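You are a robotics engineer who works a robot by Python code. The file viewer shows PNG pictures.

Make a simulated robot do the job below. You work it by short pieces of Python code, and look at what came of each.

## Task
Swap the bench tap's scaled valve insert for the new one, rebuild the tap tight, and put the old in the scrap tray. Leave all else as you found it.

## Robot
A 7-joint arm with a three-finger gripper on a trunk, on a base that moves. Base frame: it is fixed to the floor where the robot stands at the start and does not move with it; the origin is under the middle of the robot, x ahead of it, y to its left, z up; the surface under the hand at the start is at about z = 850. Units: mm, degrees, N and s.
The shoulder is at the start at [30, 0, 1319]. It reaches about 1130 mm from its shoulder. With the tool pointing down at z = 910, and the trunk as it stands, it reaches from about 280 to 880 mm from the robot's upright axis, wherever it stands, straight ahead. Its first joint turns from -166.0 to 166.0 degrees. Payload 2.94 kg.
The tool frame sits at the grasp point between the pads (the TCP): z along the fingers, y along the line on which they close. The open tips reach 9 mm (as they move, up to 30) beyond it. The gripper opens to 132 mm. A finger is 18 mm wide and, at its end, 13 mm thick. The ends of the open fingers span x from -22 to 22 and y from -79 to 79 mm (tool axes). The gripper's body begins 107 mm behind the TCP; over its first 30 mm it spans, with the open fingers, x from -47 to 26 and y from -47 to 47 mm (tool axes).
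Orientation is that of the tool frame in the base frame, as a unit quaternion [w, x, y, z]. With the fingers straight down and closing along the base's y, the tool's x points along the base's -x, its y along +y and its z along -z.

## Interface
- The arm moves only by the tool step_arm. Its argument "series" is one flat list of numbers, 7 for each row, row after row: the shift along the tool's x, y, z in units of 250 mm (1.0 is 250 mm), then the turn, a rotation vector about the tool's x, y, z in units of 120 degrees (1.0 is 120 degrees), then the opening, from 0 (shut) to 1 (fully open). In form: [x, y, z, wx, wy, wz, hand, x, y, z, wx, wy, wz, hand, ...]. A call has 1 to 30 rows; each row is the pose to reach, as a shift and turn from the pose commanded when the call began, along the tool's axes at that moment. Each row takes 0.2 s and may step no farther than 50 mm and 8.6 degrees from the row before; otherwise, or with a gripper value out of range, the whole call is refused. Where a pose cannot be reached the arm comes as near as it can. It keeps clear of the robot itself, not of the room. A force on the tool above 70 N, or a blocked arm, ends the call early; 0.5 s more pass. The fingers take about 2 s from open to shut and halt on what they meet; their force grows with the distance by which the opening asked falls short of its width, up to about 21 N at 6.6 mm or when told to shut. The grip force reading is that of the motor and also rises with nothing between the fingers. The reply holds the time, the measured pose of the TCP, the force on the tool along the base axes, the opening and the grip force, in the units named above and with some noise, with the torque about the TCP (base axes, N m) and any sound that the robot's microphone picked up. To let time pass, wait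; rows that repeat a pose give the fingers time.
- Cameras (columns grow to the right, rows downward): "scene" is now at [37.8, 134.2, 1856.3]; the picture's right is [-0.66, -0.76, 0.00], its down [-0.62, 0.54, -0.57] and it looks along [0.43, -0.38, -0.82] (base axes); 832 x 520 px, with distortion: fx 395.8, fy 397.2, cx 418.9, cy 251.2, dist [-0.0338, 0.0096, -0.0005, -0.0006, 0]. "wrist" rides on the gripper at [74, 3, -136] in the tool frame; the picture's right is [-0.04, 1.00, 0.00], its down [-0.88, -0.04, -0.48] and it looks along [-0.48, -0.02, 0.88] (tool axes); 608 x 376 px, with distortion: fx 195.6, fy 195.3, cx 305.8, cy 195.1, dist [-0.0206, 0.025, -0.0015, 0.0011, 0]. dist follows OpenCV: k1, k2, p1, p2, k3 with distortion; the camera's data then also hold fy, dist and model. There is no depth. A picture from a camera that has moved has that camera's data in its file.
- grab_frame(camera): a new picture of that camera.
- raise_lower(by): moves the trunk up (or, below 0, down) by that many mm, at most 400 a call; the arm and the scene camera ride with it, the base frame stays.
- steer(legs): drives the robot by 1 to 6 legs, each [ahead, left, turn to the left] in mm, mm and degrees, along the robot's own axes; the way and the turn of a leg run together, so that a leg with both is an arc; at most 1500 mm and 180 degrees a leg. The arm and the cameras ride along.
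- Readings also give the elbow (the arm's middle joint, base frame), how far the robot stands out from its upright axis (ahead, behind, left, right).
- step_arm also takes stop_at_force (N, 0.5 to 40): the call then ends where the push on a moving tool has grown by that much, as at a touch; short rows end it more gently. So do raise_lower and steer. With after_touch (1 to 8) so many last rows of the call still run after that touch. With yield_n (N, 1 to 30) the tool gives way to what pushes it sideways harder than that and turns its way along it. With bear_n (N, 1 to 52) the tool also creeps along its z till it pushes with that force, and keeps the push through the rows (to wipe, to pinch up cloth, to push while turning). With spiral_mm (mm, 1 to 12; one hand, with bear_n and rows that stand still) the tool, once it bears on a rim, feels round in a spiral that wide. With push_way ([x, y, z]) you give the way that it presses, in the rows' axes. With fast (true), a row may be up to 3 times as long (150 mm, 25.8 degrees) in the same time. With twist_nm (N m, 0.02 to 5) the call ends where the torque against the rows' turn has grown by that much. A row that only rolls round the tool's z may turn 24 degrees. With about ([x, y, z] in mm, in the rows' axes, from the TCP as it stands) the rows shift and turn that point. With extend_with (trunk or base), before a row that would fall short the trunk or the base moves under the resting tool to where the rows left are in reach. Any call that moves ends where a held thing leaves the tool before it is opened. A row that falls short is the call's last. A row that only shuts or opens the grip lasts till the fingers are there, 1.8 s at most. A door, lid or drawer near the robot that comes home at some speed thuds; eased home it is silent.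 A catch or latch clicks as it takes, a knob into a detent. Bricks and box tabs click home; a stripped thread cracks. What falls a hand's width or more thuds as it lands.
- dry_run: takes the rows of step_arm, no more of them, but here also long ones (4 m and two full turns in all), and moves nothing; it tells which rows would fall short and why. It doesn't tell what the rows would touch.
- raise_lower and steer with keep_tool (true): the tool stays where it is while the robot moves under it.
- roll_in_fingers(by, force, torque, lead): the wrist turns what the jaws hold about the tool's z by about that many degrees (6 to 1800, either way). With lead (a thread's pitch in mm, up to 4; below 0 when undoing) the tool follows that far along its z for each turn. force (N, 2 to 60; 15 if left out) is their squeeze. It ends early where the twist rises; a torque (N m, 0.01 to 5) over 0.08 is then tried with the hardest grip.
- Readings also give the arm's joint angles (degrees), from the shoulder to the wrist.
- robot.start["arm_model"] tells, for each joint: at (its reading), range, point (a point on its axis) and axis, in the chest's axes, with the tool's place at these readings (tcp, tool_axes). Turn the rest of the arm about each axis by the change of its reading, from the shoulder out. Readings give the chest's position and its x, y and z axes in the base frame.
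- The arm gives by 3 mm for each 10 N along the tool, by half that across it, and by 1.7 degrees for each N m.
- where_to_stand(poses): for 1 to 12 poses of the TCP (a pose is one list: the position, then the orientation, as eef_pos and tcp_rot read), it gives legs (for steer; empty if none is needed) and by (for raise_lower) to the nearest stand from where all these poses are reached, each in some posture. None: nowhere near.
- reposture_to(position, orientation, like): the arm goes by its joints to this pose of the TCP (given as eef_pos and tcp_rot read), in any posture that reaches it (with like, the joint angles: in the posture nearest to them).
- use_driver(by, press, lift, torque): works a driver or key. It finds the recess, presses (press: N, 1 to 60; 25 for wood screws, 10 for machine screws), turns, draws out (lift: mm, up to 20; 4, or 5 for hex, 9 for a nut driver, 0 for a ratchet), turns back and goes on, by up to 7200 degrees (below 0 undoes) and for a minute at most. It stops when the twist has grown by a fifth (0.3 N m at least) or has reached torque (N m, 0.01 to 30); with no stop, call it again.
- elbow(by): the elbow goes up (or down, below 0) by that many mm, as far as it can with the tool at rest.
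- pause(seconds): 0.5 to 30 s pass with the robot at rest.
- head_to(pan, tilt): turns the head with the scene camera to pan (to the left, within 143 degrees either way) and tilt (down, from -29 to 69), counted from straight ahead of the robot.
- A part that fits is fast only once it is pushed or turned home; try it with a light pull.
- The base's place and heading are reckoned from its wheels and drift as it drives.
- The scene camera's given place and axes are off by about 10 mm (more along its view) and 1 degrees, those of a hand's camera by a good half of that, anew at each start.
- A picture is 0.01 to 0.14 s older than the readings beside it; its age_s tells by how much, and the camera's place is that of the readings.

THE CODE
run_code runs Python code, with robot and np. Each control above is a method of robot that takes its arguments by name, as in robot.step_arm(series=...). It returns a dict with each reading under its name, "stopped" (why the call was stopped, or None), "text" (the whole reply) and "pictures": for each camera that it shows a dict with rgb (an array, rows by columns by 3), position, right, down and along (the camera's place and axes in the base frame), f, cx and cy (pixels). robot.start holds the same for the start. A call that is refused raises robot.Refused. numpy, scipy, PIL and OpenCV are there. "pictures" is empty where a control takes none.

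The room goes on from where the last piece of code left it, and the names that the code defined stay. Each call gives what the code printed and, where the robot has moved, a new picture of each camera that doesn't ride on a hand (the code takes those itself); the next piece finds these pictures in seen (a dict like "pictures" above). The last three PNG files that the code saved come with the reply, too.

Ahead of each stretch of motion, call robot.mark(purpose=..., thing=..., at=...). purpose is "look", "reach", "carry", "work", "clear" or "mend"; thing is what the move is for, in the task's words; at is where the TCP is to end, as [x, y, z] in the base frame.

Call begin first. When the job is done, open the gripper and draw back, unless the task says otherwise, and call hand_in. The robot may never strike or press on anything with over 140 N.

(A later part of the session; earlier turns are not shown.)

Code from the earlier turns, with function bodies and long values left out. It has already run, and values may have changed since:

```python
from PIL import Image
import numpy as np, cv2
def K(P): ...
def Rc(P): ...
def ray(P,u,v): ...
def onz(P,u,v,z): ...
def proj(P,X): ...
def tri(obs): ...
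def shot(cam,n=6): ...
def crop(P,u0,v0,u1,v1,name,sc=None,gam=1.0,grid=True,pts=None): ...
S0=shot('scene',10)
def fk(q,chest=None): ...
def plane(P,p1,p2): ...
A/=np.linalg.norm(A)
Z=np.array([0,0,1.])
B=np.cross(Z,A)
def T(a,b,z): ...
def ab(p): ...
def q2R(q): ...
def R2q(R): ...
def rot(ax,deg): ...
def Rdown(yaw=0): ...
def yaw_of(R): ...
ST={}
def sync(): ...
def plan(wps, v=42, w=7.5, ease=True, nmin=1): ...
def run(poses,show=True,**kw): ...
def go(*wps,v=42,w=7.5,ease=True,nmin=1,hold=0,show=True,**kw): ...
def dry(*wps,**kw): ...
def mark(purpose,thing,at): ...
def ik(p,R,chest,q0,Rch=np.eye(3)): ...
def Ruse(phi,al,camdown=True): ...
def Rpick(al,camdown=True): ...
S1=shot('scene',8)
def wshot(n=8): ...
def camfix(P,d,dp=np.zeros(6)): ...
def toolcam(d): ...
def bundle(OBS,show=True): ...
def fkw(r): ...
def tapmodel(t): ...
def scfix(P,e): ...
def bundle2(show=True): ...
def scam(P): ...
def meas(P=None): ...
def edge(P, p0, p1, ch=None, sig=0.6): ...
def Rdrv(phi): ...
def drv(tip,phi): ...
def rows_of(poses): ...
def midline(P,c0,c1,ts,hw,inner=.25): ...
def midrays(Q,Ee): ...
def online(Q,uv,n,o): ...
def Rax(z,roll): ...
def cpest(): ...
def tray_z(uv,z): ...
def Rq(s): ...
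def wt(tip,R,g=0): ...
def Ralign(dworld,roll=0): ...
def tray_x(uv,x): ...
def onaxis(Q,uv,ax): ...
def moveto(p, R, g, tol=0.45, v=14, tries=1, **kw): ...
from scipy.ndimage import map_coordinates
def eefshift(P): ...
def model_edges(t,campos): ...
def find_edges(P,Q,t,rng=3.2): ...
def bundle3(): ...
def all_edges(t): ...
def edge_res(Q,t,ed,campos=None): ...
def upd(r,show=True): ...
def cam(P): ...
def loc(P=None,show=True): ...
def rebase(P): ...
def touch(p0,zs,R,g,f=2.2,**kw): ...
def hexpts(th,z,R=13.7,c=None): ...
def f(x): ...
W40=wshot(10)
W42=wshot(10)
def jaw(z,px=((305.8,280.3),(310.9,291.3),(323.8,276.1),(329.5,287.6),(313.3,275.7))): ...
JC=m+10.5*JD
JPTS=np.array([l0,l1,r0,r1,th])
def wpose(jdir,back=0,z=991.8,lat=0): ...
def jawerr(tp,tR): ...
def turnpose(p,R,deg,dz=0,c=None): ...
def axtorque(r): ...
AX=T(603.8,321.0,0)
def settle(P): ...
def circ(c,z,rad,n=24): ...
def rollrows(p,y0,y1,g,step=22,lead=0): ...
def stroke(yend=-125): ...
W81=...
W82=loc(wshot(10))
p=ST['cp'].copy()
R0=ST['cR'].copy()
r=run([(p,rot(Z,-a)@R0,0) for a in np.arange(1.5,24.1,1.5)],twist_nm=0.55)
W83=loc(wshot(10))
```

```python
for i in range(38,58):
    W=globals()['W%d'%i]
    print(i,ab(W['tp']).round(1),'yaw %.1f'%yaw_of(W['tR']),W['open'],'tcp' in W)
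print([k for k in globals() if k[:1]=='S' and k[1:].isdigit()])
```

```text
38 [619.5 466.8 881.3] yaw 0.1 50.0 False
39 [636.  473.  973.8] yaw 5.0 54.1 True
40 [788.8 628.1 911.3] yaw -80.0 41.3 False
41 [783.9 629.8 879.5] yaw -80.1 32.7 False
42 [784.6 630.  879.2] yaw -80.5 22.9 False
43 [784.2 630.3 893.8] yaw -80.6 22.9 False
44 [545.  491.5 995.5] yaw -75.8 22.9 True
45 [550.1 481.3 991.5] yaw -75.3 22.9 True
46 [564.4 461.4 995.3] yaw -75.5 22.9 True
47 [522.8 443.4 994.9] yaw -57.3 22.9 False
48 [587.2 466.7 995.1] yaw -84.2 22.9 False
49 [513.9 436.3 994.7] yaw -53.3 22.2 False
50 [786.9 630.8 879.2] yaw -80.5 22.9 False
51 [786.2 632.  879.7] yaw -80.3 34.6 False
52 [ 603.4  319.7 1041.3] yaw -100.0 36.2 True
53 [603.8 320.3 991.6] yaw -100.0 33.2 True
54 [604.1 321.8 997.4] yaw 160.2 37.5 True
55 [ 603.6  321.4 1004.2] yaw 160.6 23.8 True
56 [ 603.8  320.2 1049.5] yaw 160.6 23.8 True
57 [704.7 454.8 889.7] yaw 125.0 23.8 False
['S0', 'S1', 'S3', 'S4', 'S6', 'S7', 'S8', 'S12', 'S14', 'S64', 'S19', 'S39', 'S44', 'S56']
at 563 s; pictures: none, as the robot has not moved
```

```python
ims=[]
for i in (44,46,47,48):
    W=globals()['W%d'%i];Q=cam(W);c=proj(Q,AX+Z*972)
    u0,v0=int(c[0])-45,int(c[1])-35
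    crop(W,u0,v0,u0+90,v0+70,'t.png',sc=8,gam=0.7,pts=proj(Q,hexpts(0,971.8)));ims.append(np.array(Image.open('t.png')))
Image.fromarray(np.vstack([np.hstack(ims[:2]),np.hstack(ims[2:])])).save('t.png')
crop(S1 if False else S0,400,170,620,350,'c.png',gam=1.0)
```

```text
t.png origin 280 262 scale 8
t.png origin 271 247 scale 8
t.png origin 270 248 scale 8
t.png origin 270 247 scale 8
c.png origin 400 170 scale 6
at 563 s; pictures: t.png, c.png
```

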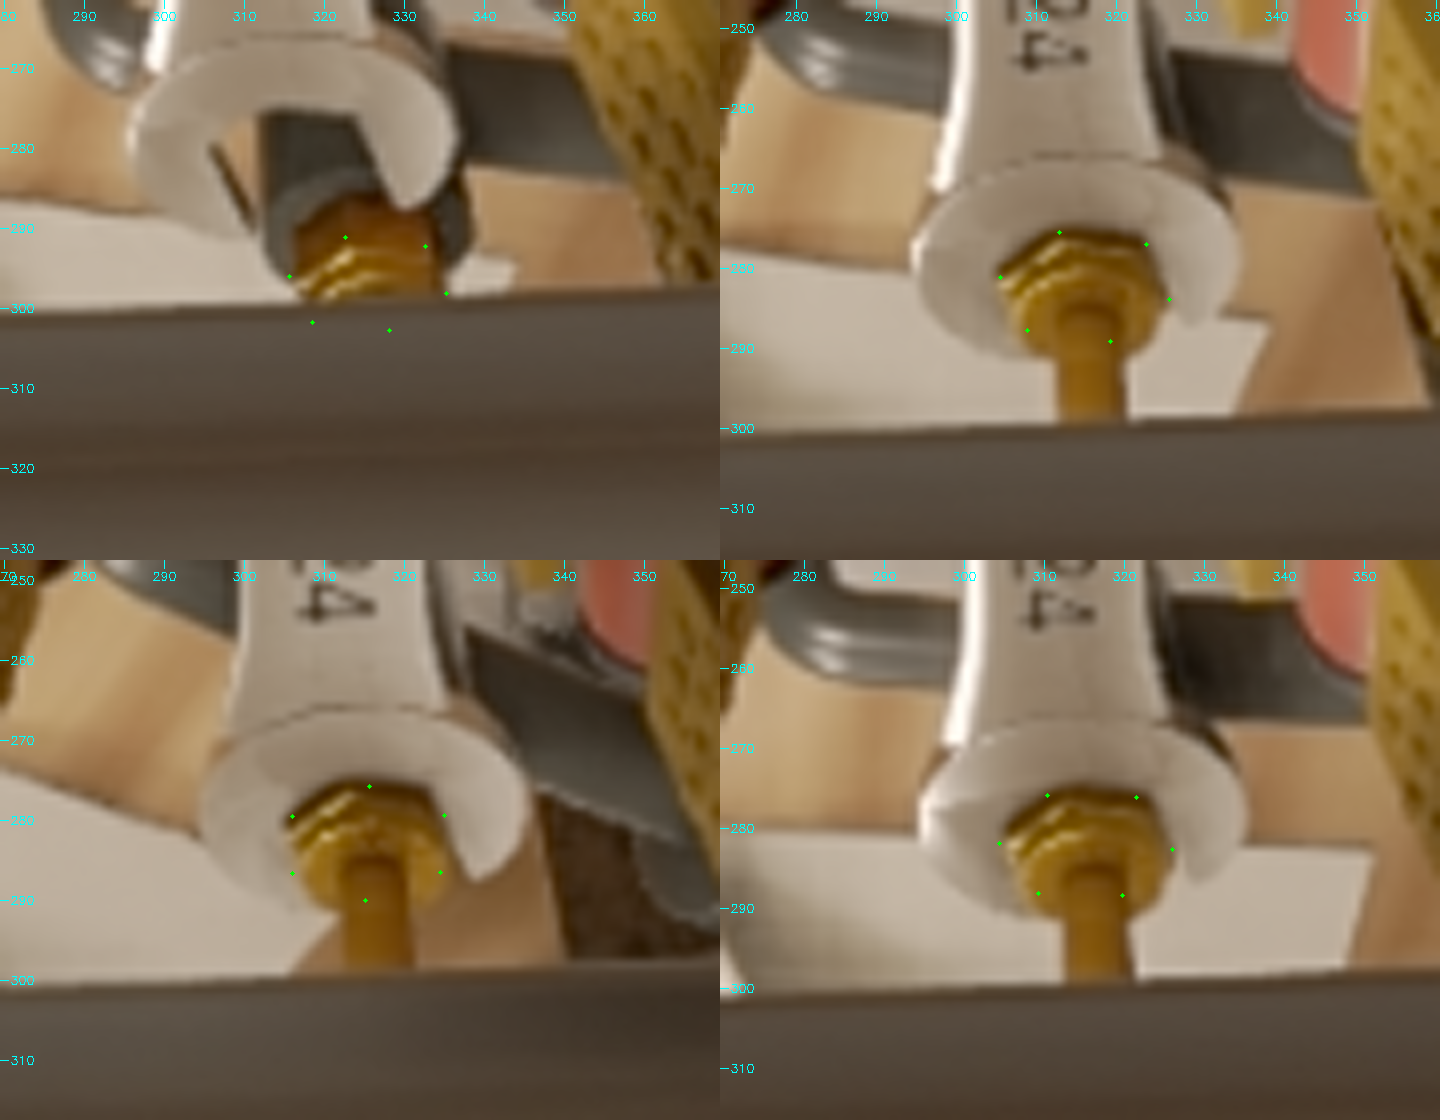

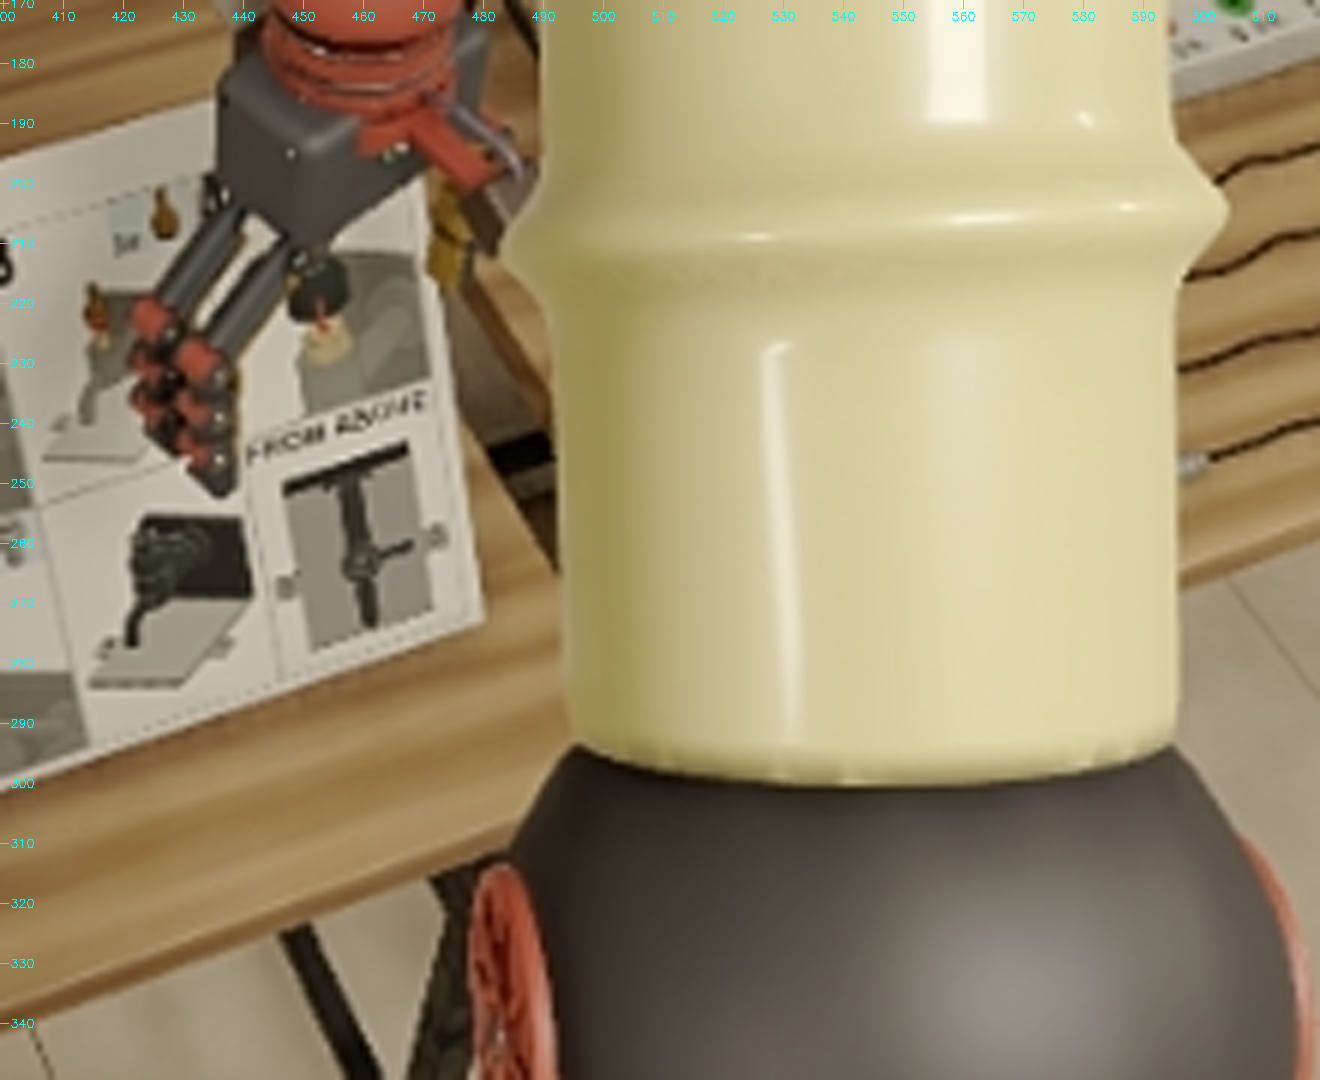

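```python
def hexcorner(W):
    Q=cam(W);return Q
for k in range(2):
    p=ST['cp'].copy();R0=ST['cR'].copy()
    r=run([(p,rot(Z,-a)@R0,0) for a in np.arange(2,14.1,2)],twist_nm=0.3)
    W84=loc(wshot(10));crop(W84,285,145,335,200,'w%d.png'%k,gam=0.7,sc=12)
    if r['stopped'] or r['opening']>26: break
```

```text
t 565.5 abz [605.2  321.06 994.59] yaw 49.7 zax [  0.13  -0.05 -57.3 ] F [ 1.94 -0.37  1.3 ] M [-0.04 -0.04  0.3 ] open 25.3 ff 20.5 q [  7.  14.  42. 101.  -0.  23. -37.] stop None {}
loc [604.5  321.99 994.23] vs readings [-0.7   0.93 -0.36] n 76 sd [0.16 0.15 0.2 ]
w0.png origin 285 145 scale 12
t 567.1 abz [605.33 321.69 994.38] yaw 35.7 zax [  0.2   -0.07 -57.3 ] F [ 5.86 -3.32  0.1 ] M [-0.11 -0.17  0.25] open 25.3 ff 21.5 q [  7.  14.  42. 101.  -0.  23. -23.] stop None {}
loc [605.36 321.17 994.16] vs readings [ 0.03 -0.52 -0.22] n 71 sd [0.16 0.17 0.2 ]
w1.png origin 285 145 scale 12
at 567 s; pictures: scene, w0.png, w1.png
```

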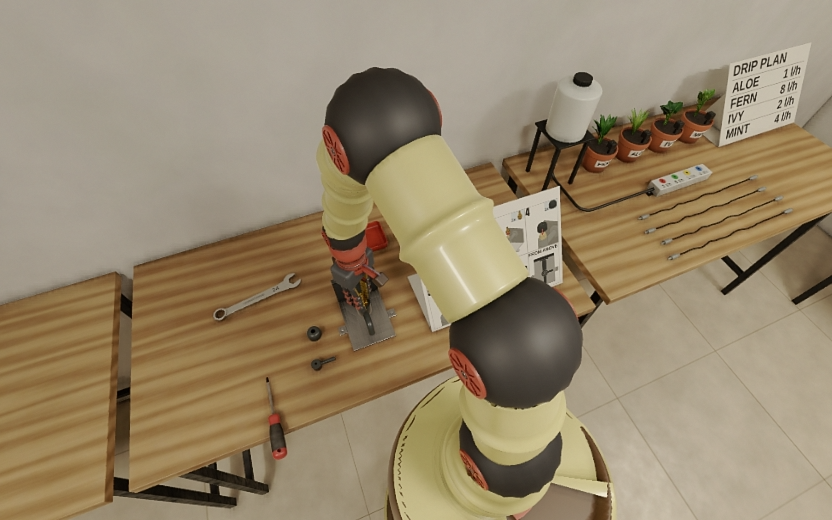

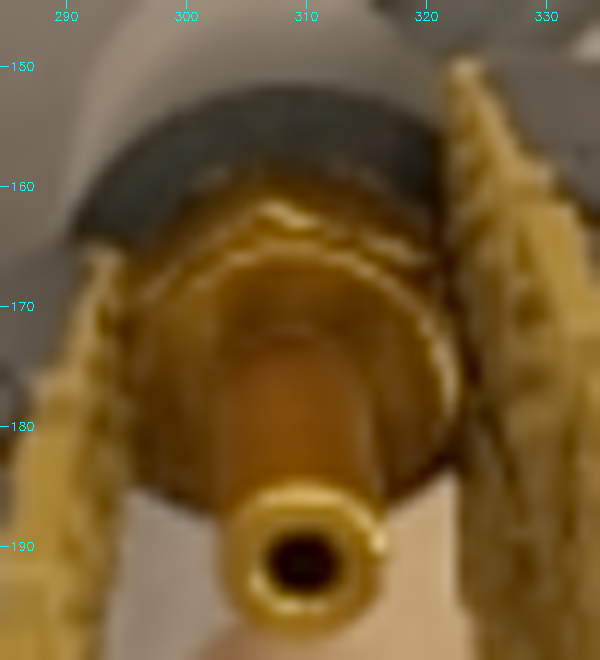

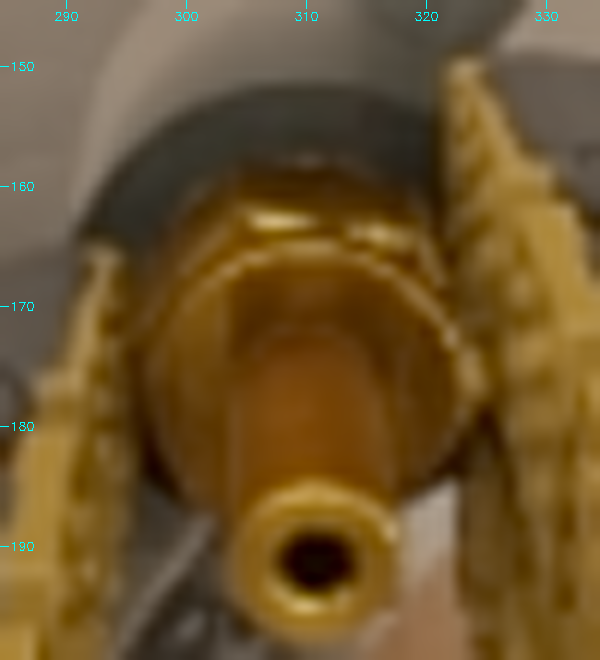

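```python
p=ST['cp'].copy();R0=ST['cR'].copy()
mark('clear','headgear',p+Z*45)
r=run([(p,R0,38)])
W85=loc(wshot(12));Q=cam(W85)
crop(W85,280,140,340,205,'w.png',gam=0.6,pts=np.r_[proj(Q,hexpts(57.5,971.8)),proj(Q,hexpts(57.5,960.6))])
crop(W85,280,140,340,205,'w2.png',gam=0.6)
```

```text
t 568.8 abz [606.3  321.61 993.96] yaw 35.7 zax [  0.25  -0.23 -57.3 ] F [ 0.44 -0.05  0.1 ] M [ 0.01 -0.01  0.02] open 38.3 ff 0.1 q [  7.  14.  42. 100.  -0.  23. -23.] stop None {'mean force': [-0.07, -1.7, 0.2]}
loc [604.75 321.93 993.79] vs readings [-1.55  0.32 -0.17] n 74 sd [0.16 0.15 0.2 ]
w.png origin 280 140 scale 16
w2.png origin 280 140 scale 16
at 569 s; pictures: scene, w.png, w2.png
```

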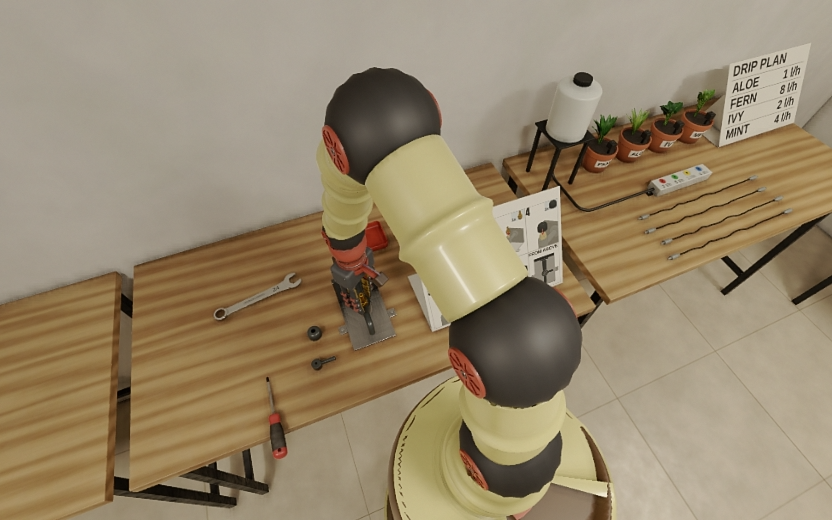

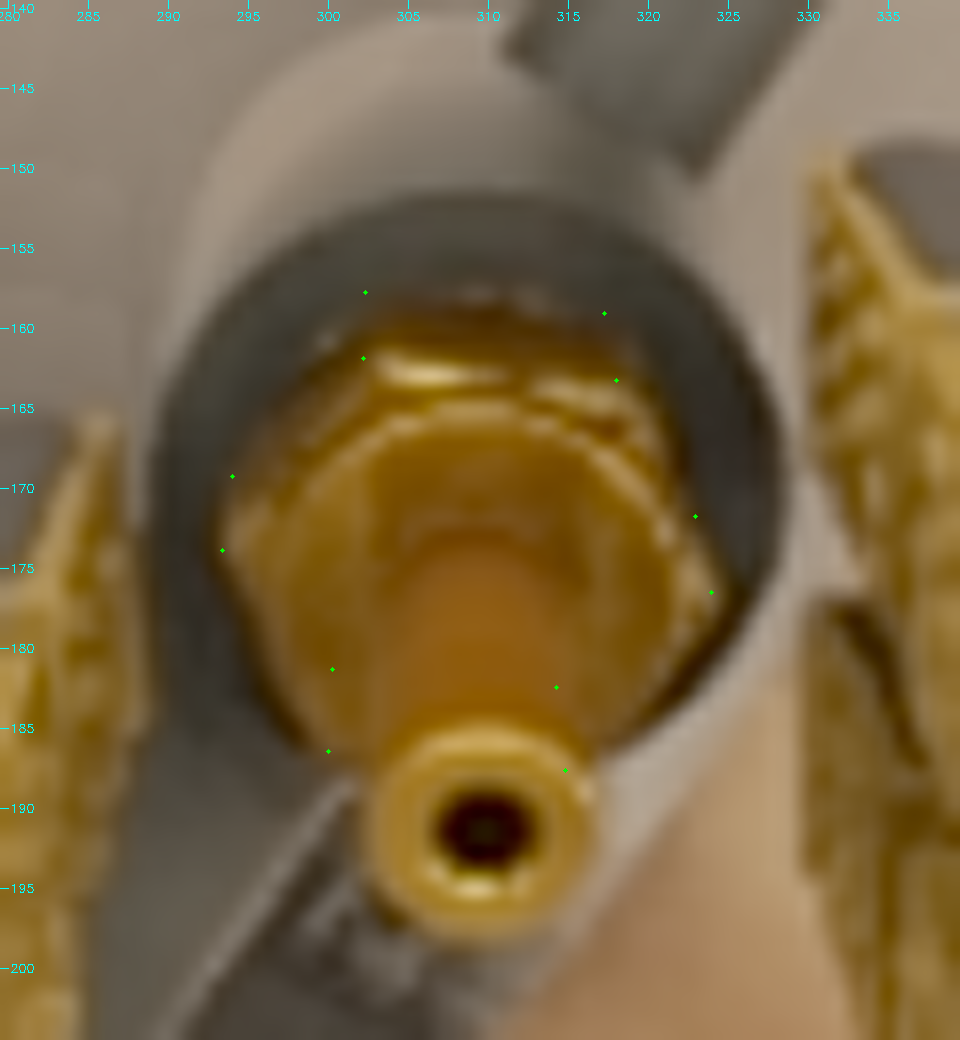

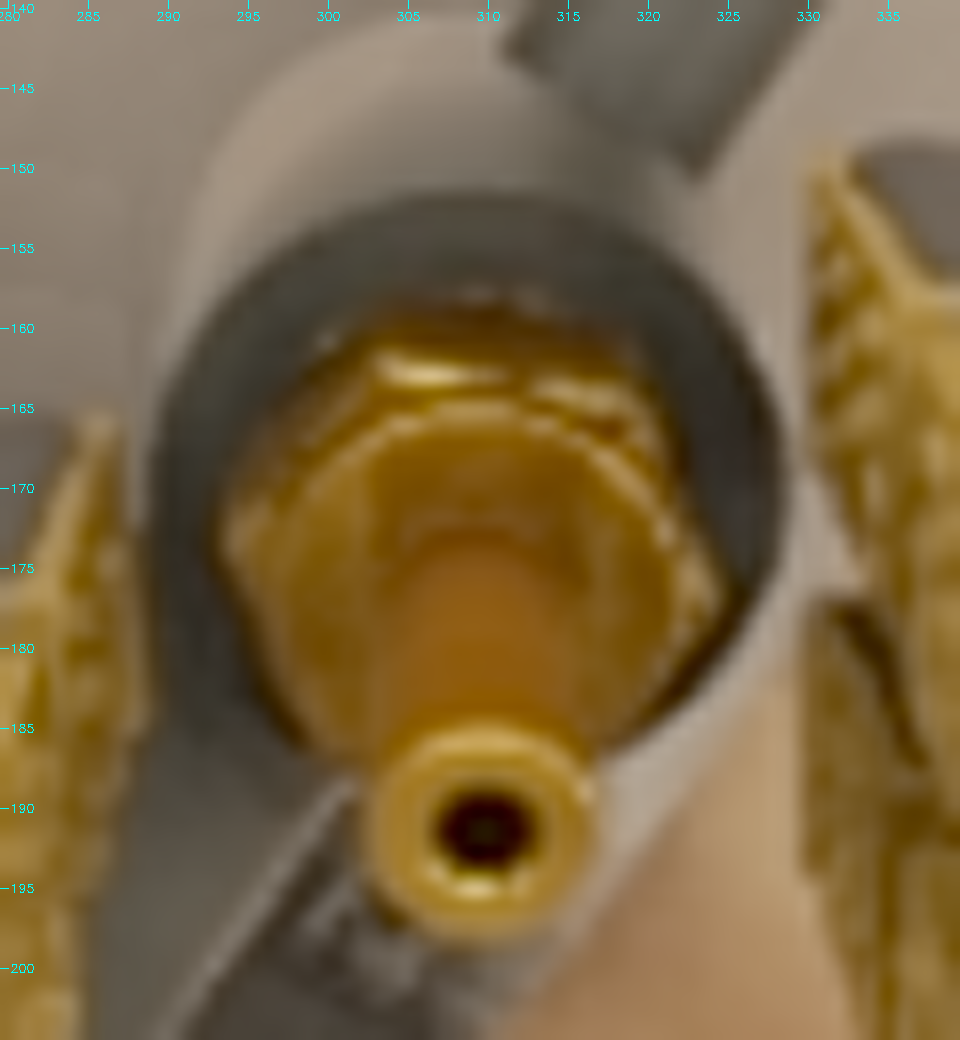

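```python
def holec(W,guess,rad=5):
    g=W['rgb'].sum(2);u,v=int(round(guess[0])),int(round(guess[1]))
    c=np.array(guess,float)
    for it in range(3):
        pts=[]
        for t in np.linspace(0,2*np.pi,32,endpoint=False):
            s=np.arange(0.5,rad,0.1);x=c[0]+s*np.cos(t);y=c[1]+s*np.sin(t)
            pr=map_coordinates(g,[y,x],order=3);th=pr[:5].mean()+0.4*(pr.max()-pr[:5].mean());k=np.argmax(pr>th);pts.append((x[k],y[k]))
        c=np.mean(pts,0)
    return c
def rimc(W,rad=18.5,z=960.5):
    Q=cam(W);g=W['rgb'].sum(2);out=[]
    Rm=meas(W)[1]
    for t in np.radians(np.linspace(-40,40,17)):
        d=Rm@np.array([np.cos(t),np.sin(t),0]);s=np.arange(rad-3,rad+3,0.1)
        uv=proj(Q,AX+Z*z+s[:,None]*d);pr=map_coordinates(g,[uv[:,1],uv[:,0]],order=3);gr=np.abs(np.gradient(pr));out.append((s[np.argmax(gr)]-rad)/np.cos(t))
    return np.median(out)
for i in (52,53,54,78,79,80,81,82,83,84,85):
    W=globals()['W%d'%i];Q=cam(W);best=None
    for z in np.arange(1000,1011,1.):
        uv=proj(Q,AX+Z*z);val=map_coordinates(cv2.GaussianBlur(W['rgb'].sum(2),(0,0),1.5),[[uv[1]],[uv[0]]])[0]
        if best is None or val<best[0]:best=(val,uv)
    c=holec(W,best[1]);dx=rimc(W);Rm=meas(W)[1]
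    print(i,c.round(2),'z %.2f'%onaxis(Q,c,AX)[2],'rim dx %.2f'%dx,'z corr %.2f'%onaxis(Q,c,AX+Rm[:,0]*dx)[2])
```

```text
52 [308.34 168.57] z 1002.49 rim dx 0.44 z corr 1003.65
53 [310.55 194.17] z 1003.33 rim dx 0.11 z corr 1003.52
54 [310.13 194.86] z 1007.77 rim dx 0.11 z corr 1007.96
78 [311.19 195.38] z 1008.86 rim dx -0.21 z corr 1008.48
79 [309.7  195.84] z 1006.63 rim dx 0.41 z corr 1007.37
80 [309.74 193.6 ] z 1005.02 rim dx 0.13 z corr 1005.26
81 [309.62 192.53] z 1003.18 rim dx 0.30 z corr 1003.74
82 [309.81 191.15] z 1003.99 rim dx -0.41 z corr 1003.20
83 [309.8  191.12] z 1003.72 rim dx -0.32 z corr 1003.11
84 [310.89 191.35] z 1003.25 rim dx -0.22 z corr 1002.84
85 [309.8  191.46] z 1002.89 rim dx -0.00 z corr 1002.89
at 569 s; pictures: none, as the robot has not moved
```

```python
settle(W85);p=ST['cp'].copy();R0=ST['cR'].copy();Rw=Rdown(-80.4)
mark('reach','spanner',T(786.5,631,879.5))
r=go((p+Z*22,Rdown(33),40),(p+Z*48+B*4,Rdown(20),40),(T(700,490,1030),Rdown(-30),38),(T(780,620,950),Rdown(-74),36),(T(786.5,631,908),Rw,36))
W86=wshot(10);crop(W86,0,0,608,376,'w.png',sc=2,gam=0.8)
crop(W40,0,0,608,376,'w2.png',sc=2,gam=0.8)
```

```text
t 573.5 abz [788.3  630.27 909.52] yaw -80.8 zax [ -0.18   0.1  -57.3 ] F [-0.26  0.12 -0.8 ] M [0.02 0.03 0.02] open 36.8 ff 0.1 q [-13.  60.  21.  51.   0.  48. 113.] stop None {}
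w.png origin 0 0 scale 2
w2.png origin 0 0 scale 2
at 574 s; pictures: scene, w.png, w2.png
```

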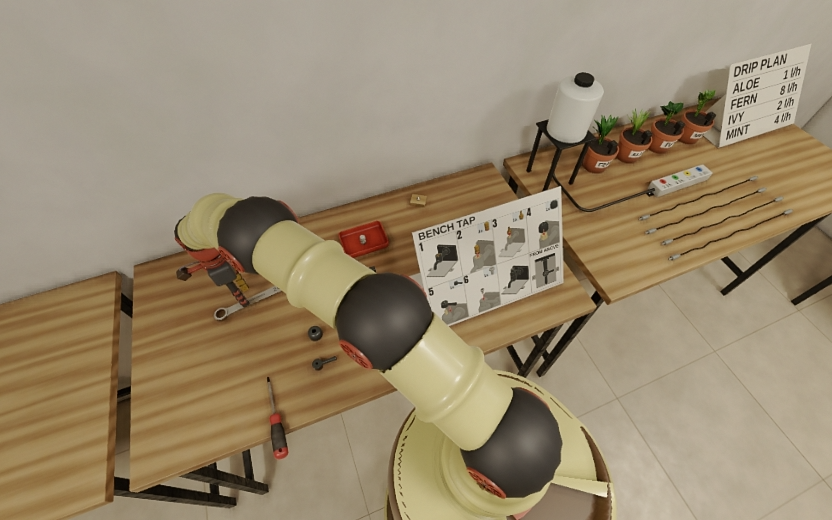

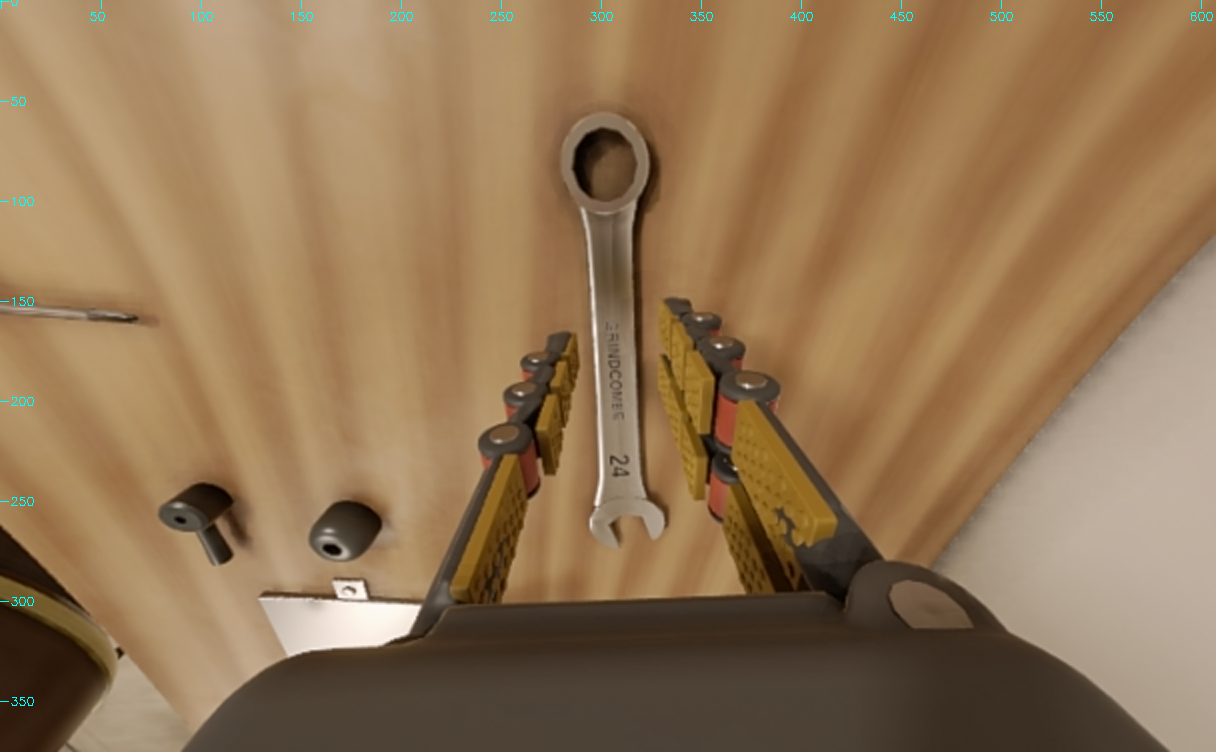

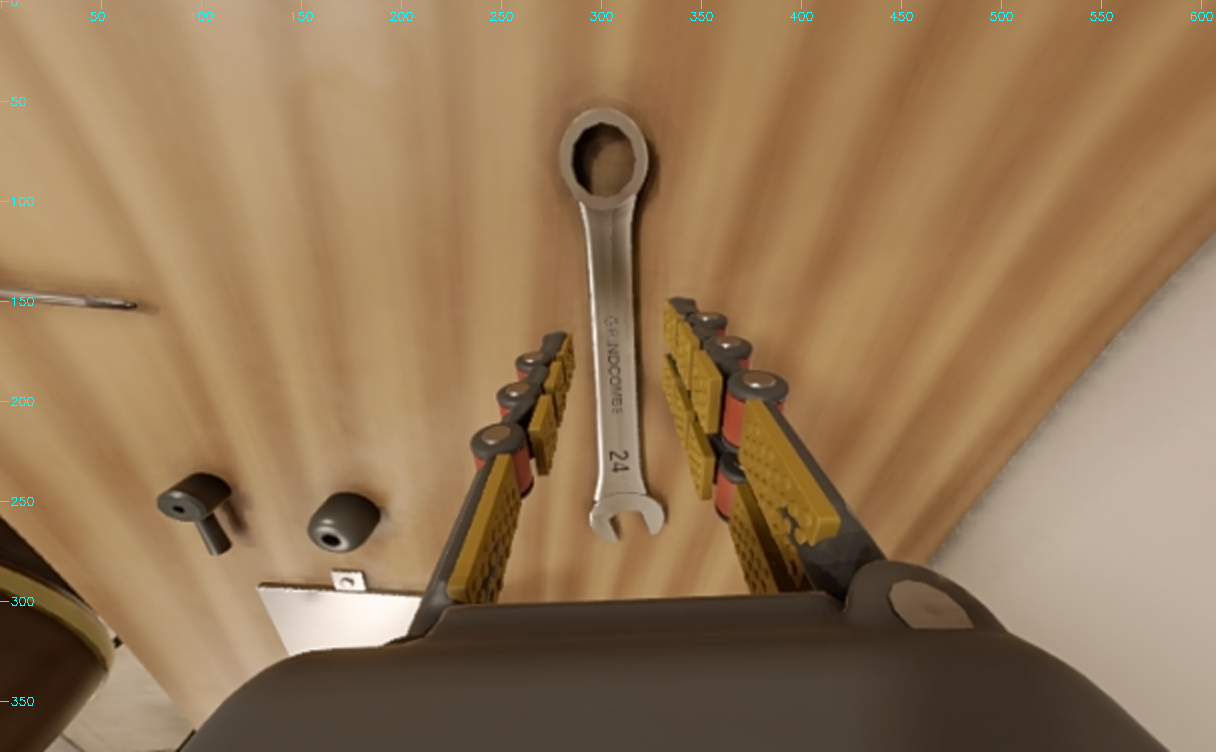

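```python
for W,rc,jc in ((W40,(301.7,79.3),(311,249)),(W86,(302.3,81.7),(311.3,251.5)),):
    Q=cam(W);r_=onz(Q,*rc,861);j_=onz(Q,*jc,858);d=j_-r_;print(ab(r_),ab(j_),'dir %.1f'%np.degrees(np.arctan2(d@B,d@A)),ab(meas(W)[0]+eefshift(W)))
u=d/np.linalg.norm(d);u[2]=0;yw=np.degrees(np.arctan2(d@B,d@A))
Q=cam(W42);r42=tray_z((300,100),18);print('grip before',ab(W42['tp']))
Q0=cam(W40);r0=onz(Q0,301.7,79.3,861);s0=(W42['tp']-r0)[:2]@u[:2];print('s0',s0)
pg=r_+u*s0;pg[2]=0;Rw=Rdown(yw);print(ab(pg),yw)
sync()
mark('reach','spanner',pg+Z*879.5)
r=go((pg+Z*887,Rw,33),v=12)
r=touch(pg,[884.5,882.5,881,879.8,878.6,877.6],Rw,33)
W87=wshot(10);crop(W87,220,60,400,310,'w.png',gam=0.8)
```

```text
[773.29 702.77 861.  ] [807.73 510.75 858.  ] dir -79.8 [788.84 628.1  911.31]
[774.48 703.71 861.  ] [806.29 510.88 858.  ] dir -80.6 [788.3  630.27 909.52]
grip before [784.6  630.03 879.24]
s0 73.6029326755258
[786.46 631.09   0.  ] -80.63322925521767
t 574.7 abz [786.45 630.19 887.67] yaw -80.7 zax [ -0.43   0.07 -57.3 ] F [-0.09 -0.03  0.  ] M [ 0.01 -0.03  0.  ] open 34.2 ff 0.0 q [-13.  62.  21.  50.   0.  47. 113.] stop None {}
t 576.4 abz [787.93 630.44 879.99] yaw -80.7 zax [ -0.29   0.06 -57.3 ] F [-0.73 -0.05 -0.1 ] M [-0.01 -0.03  0.07] open 34.2 ff 0.1 q [-13.  63.  21.  49.   0.  47. 113.] stop stopped in row 6: the force on the tool changed by as much as was asked; the commanded pose now lies on the row's line, as far along as the tool got {}
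w.png origin 220 60 scale 4
at 576 s; pictures: scene, w.png
```

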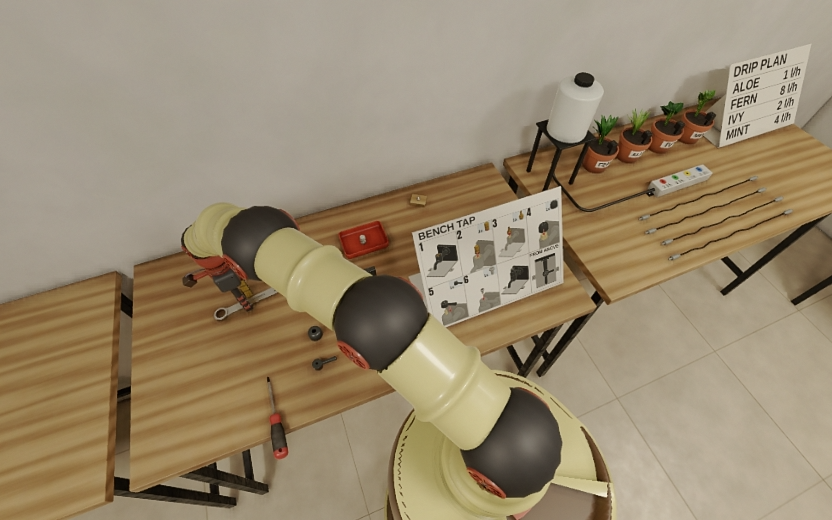

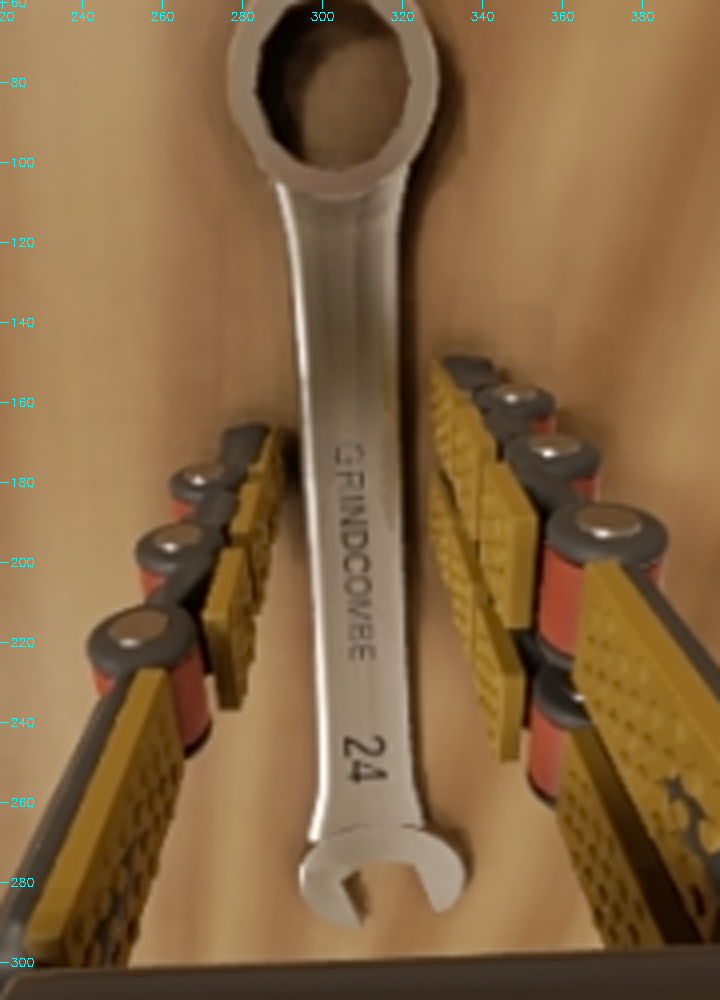

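```python
p=ST['cp']+Z*.2;R0=ST['cR'].copy()
r=run([(p,R0,0)])
W88=wshot(8)
HX=-4.5
wp=[(p+Z*25,R0,0),(T(715,605,975),Rdown(-73),0),wpose(-42,85,1003)+(0,),wpose(-20,58,999)+(0,),wpose(HX,36,995.5)+(0,)]
for x in wp: print(ab(x[0]).round(0),round(yaw_of(x[1])),'jaw',ab(x[0]+x[1]@JC).round(0))
print(robot.dry_run(series=rows_of(plan(wp,v=36,w=6)))['text'])
crop(W88,220,60,400,310,'w.png',gam=0.8,pts=proj(cam(W88),meas(W88)[0]+eefshift(W88)+JPTS@meas(W88)[1].T))
```

```text
t 577.6 abz [787.39 631.24 879.99] yaw -80.9 zax [ -0.44  -0.03 -57.3 ] F [-1.08  0.36 -0.3 ] M [-0.06  0.02 -0.12] open 23.0 ff 21.4 q [-13.  63.  21.  49.   0.  47. 113.] stop None {}
[788. 630. 905.] -81 jaw [816. 486. 905.]
[715. 605. 975.] -73 jaw [762. 466. 975.]
[ 459.  500. 1003.] -58 jaw [ 541.  378. 1003.]
[428. 424. 999.] -36 jaw [549. 341. 999.]
[429. 371. 996.] -20 jaw [568. 324. 996.]
every row is in reach
w.png origin 220 60 scale 4
at 578 s; pictures: scene, w.png
```

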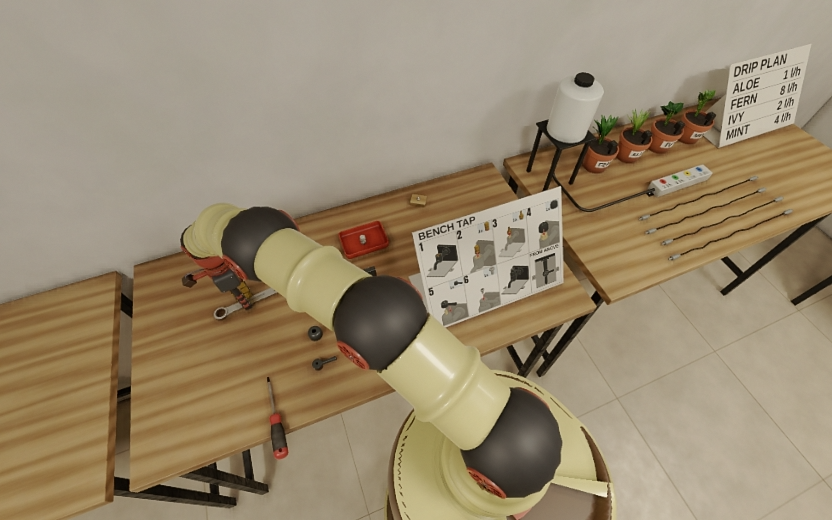

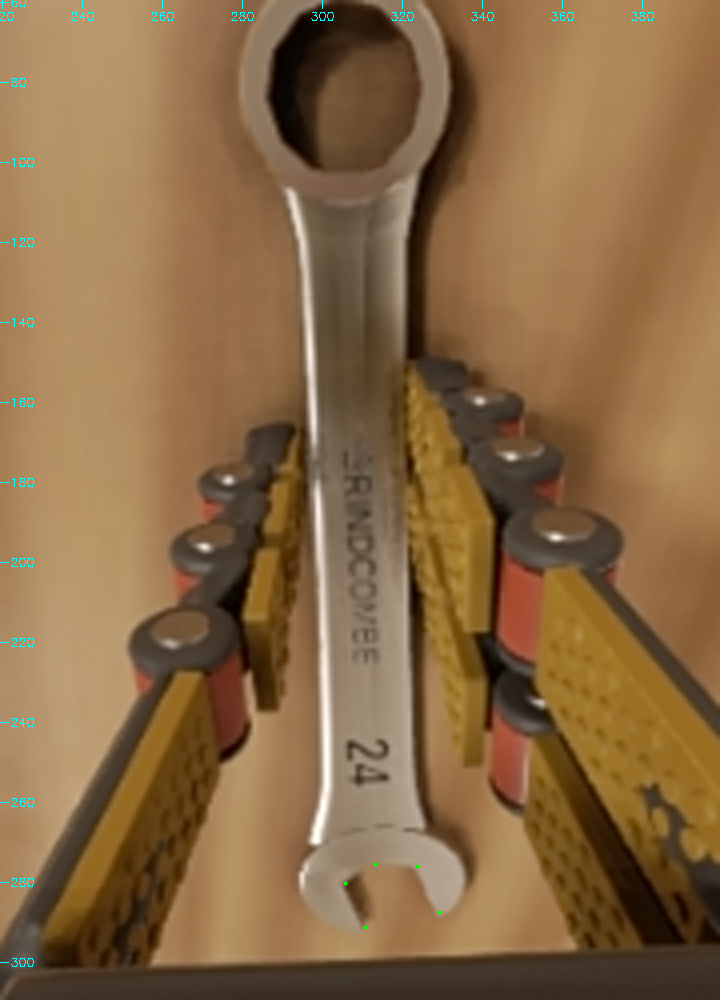

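```python
ps=plan(wp,v=36,w=6)
print(np.array([np.r_[ab(x[0]+x[1]@(JC+[0,0,29])),np.linalg.norm((x[0]+x[1]@JC-AX)[:2])] for x in ps]).round(0))
mark('carry','spanner',wpose(HX,0,995)[0])
r=run(ps)
W89=loc(wshot(12));print('jaw back/lat/dir',jawerr(W89['tcp'],meas(W89)[1]))
Q=cam(W89)
crop(W89,270,245,370,310,'w.png',gam=0.7,pts=np.r_[proj(Q,W89['tcp']+JPTS@meas(W89)[1].T),proj(Q,hexpts(55.5,971.5)),proj(Q,hexpts(55.5,960.5))])
```

```text
[[816. 486. 868. 269.]
 [812. 484. 901. 265.]
 [794. 478. 925. 246.]
 [771. 469. 942. 224.]
 [745. 460. 950. 198.]
 [717. 451. 956. 173.]
 [688. 443. 961. 148.]
 [659. 434. 964. 126.]
 [630. 425. 968. 107.]
 [602. 415. 970.  94.]
 [574. 403. 972.  87.]
 [550. 388. 974.  86.]
 [541. 374. 974.  82.]
 [541. 363. 973.  76.]
 [542. 353. 972.  69.]
 [547. 343. 970.  61.]
 [555. 336. 969.  51.]
 [562. 329. 968.  43.]
 [566. 325. 967.  38.]
 [568. 324. 967.  36.]]
t 582.1 abz [427.47 371.68 994.72] yaw -20.4 zax [ -0.12   0.04 -57.3 ] F [-0.53 -0.3  -2.5 ] M [0.04 0.14 0.  ] open 23.0 ff 21.0 q [ -9.   0.  48. 120.   1.  12.  48.] stop None {}
loc [427.47 371.82 994.65] vs readings [-0.    0.14 -0.07] n 5 sd [0.68 0.51 0.66]
jaw back/lat/dir (np.float64(37.306413966534635), np.float64(0.770451352860676), np.float64(-4.479281967272686))
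w.png origin 270 245 scale 14
at 582 s; pictures: scene, w.png
```

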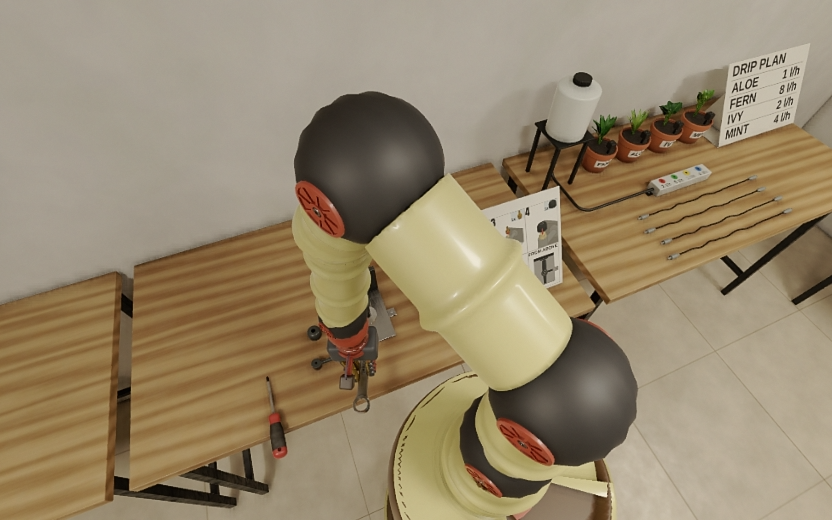

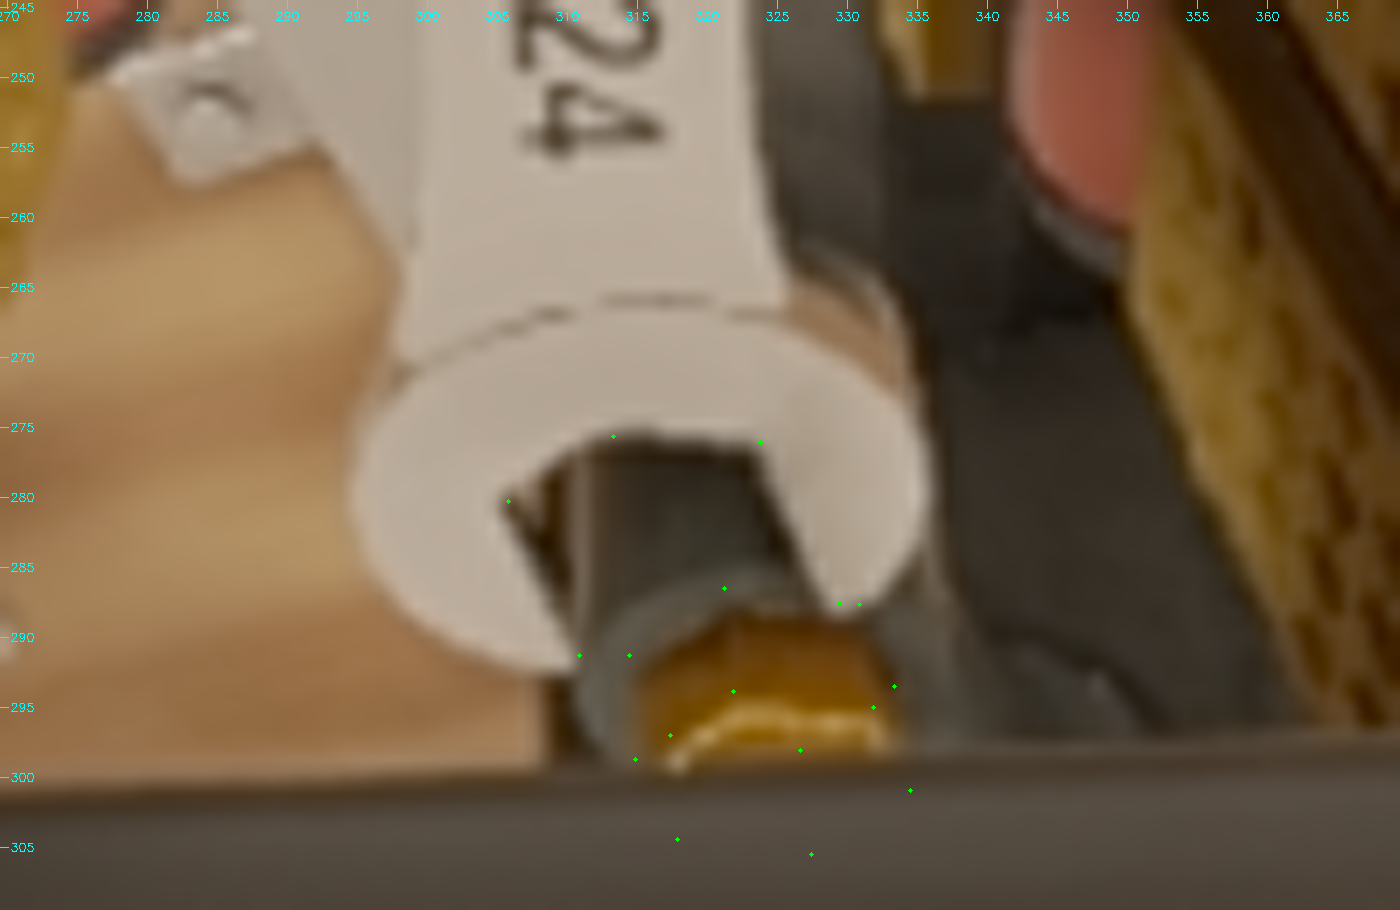

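```python
settle(W89)
mark('work','headgear',wpose(HX,0,994.6)[0])
r=run([wpose(HX,b,994.6,0.1)+(0,) for b in (33,28,23,18,13,8,4,1,-1,-2.5)],stop_at_force=5)
W90=loc(wshot(12));print('jaw back/lat/dir',jawerr(W90['tcp'],meas(W90)[1]),'ax',axtorque(r))
Q=cam(W90)
crop(W90,270,245,370,310,'w.png',gam=0.7,pts=np.r_[proj(Q,W90['tcp']+JPTS@meas(W90)[1].T),proj(Q,hexpts(55.5,971.5))])
```

```text
t 583.6 abz [442.23 369.78 994.51] yaw -20.3 zax [ -0.01  -0.24 -57.3 ] F [-1.52  0.09 -2.5 ] M [0.03 0.18 0.05] open 23.0 ff 21.2 q [ -8.   1.  47. 119.  -1.  12.  48.] stop stopped in row 5: the force on the tool changed by as much as was asked; the commanded pose now lies on the row's line, as far along as the tool got {}
loc [442.39 370.64 994.38] vs readings [ 0.16  0.86 -0.13] n 7 sd [0.79 0.59 0.68]
jaw back/lat/dir (np.float64(22.25819751417337), np.float64(1.1145856451813294), np.float64(-4.356954654636379)) ax -0.1090774862499897
w.png origin 270 245 scale 14
at 584 s; pictures: scene, w.png
```

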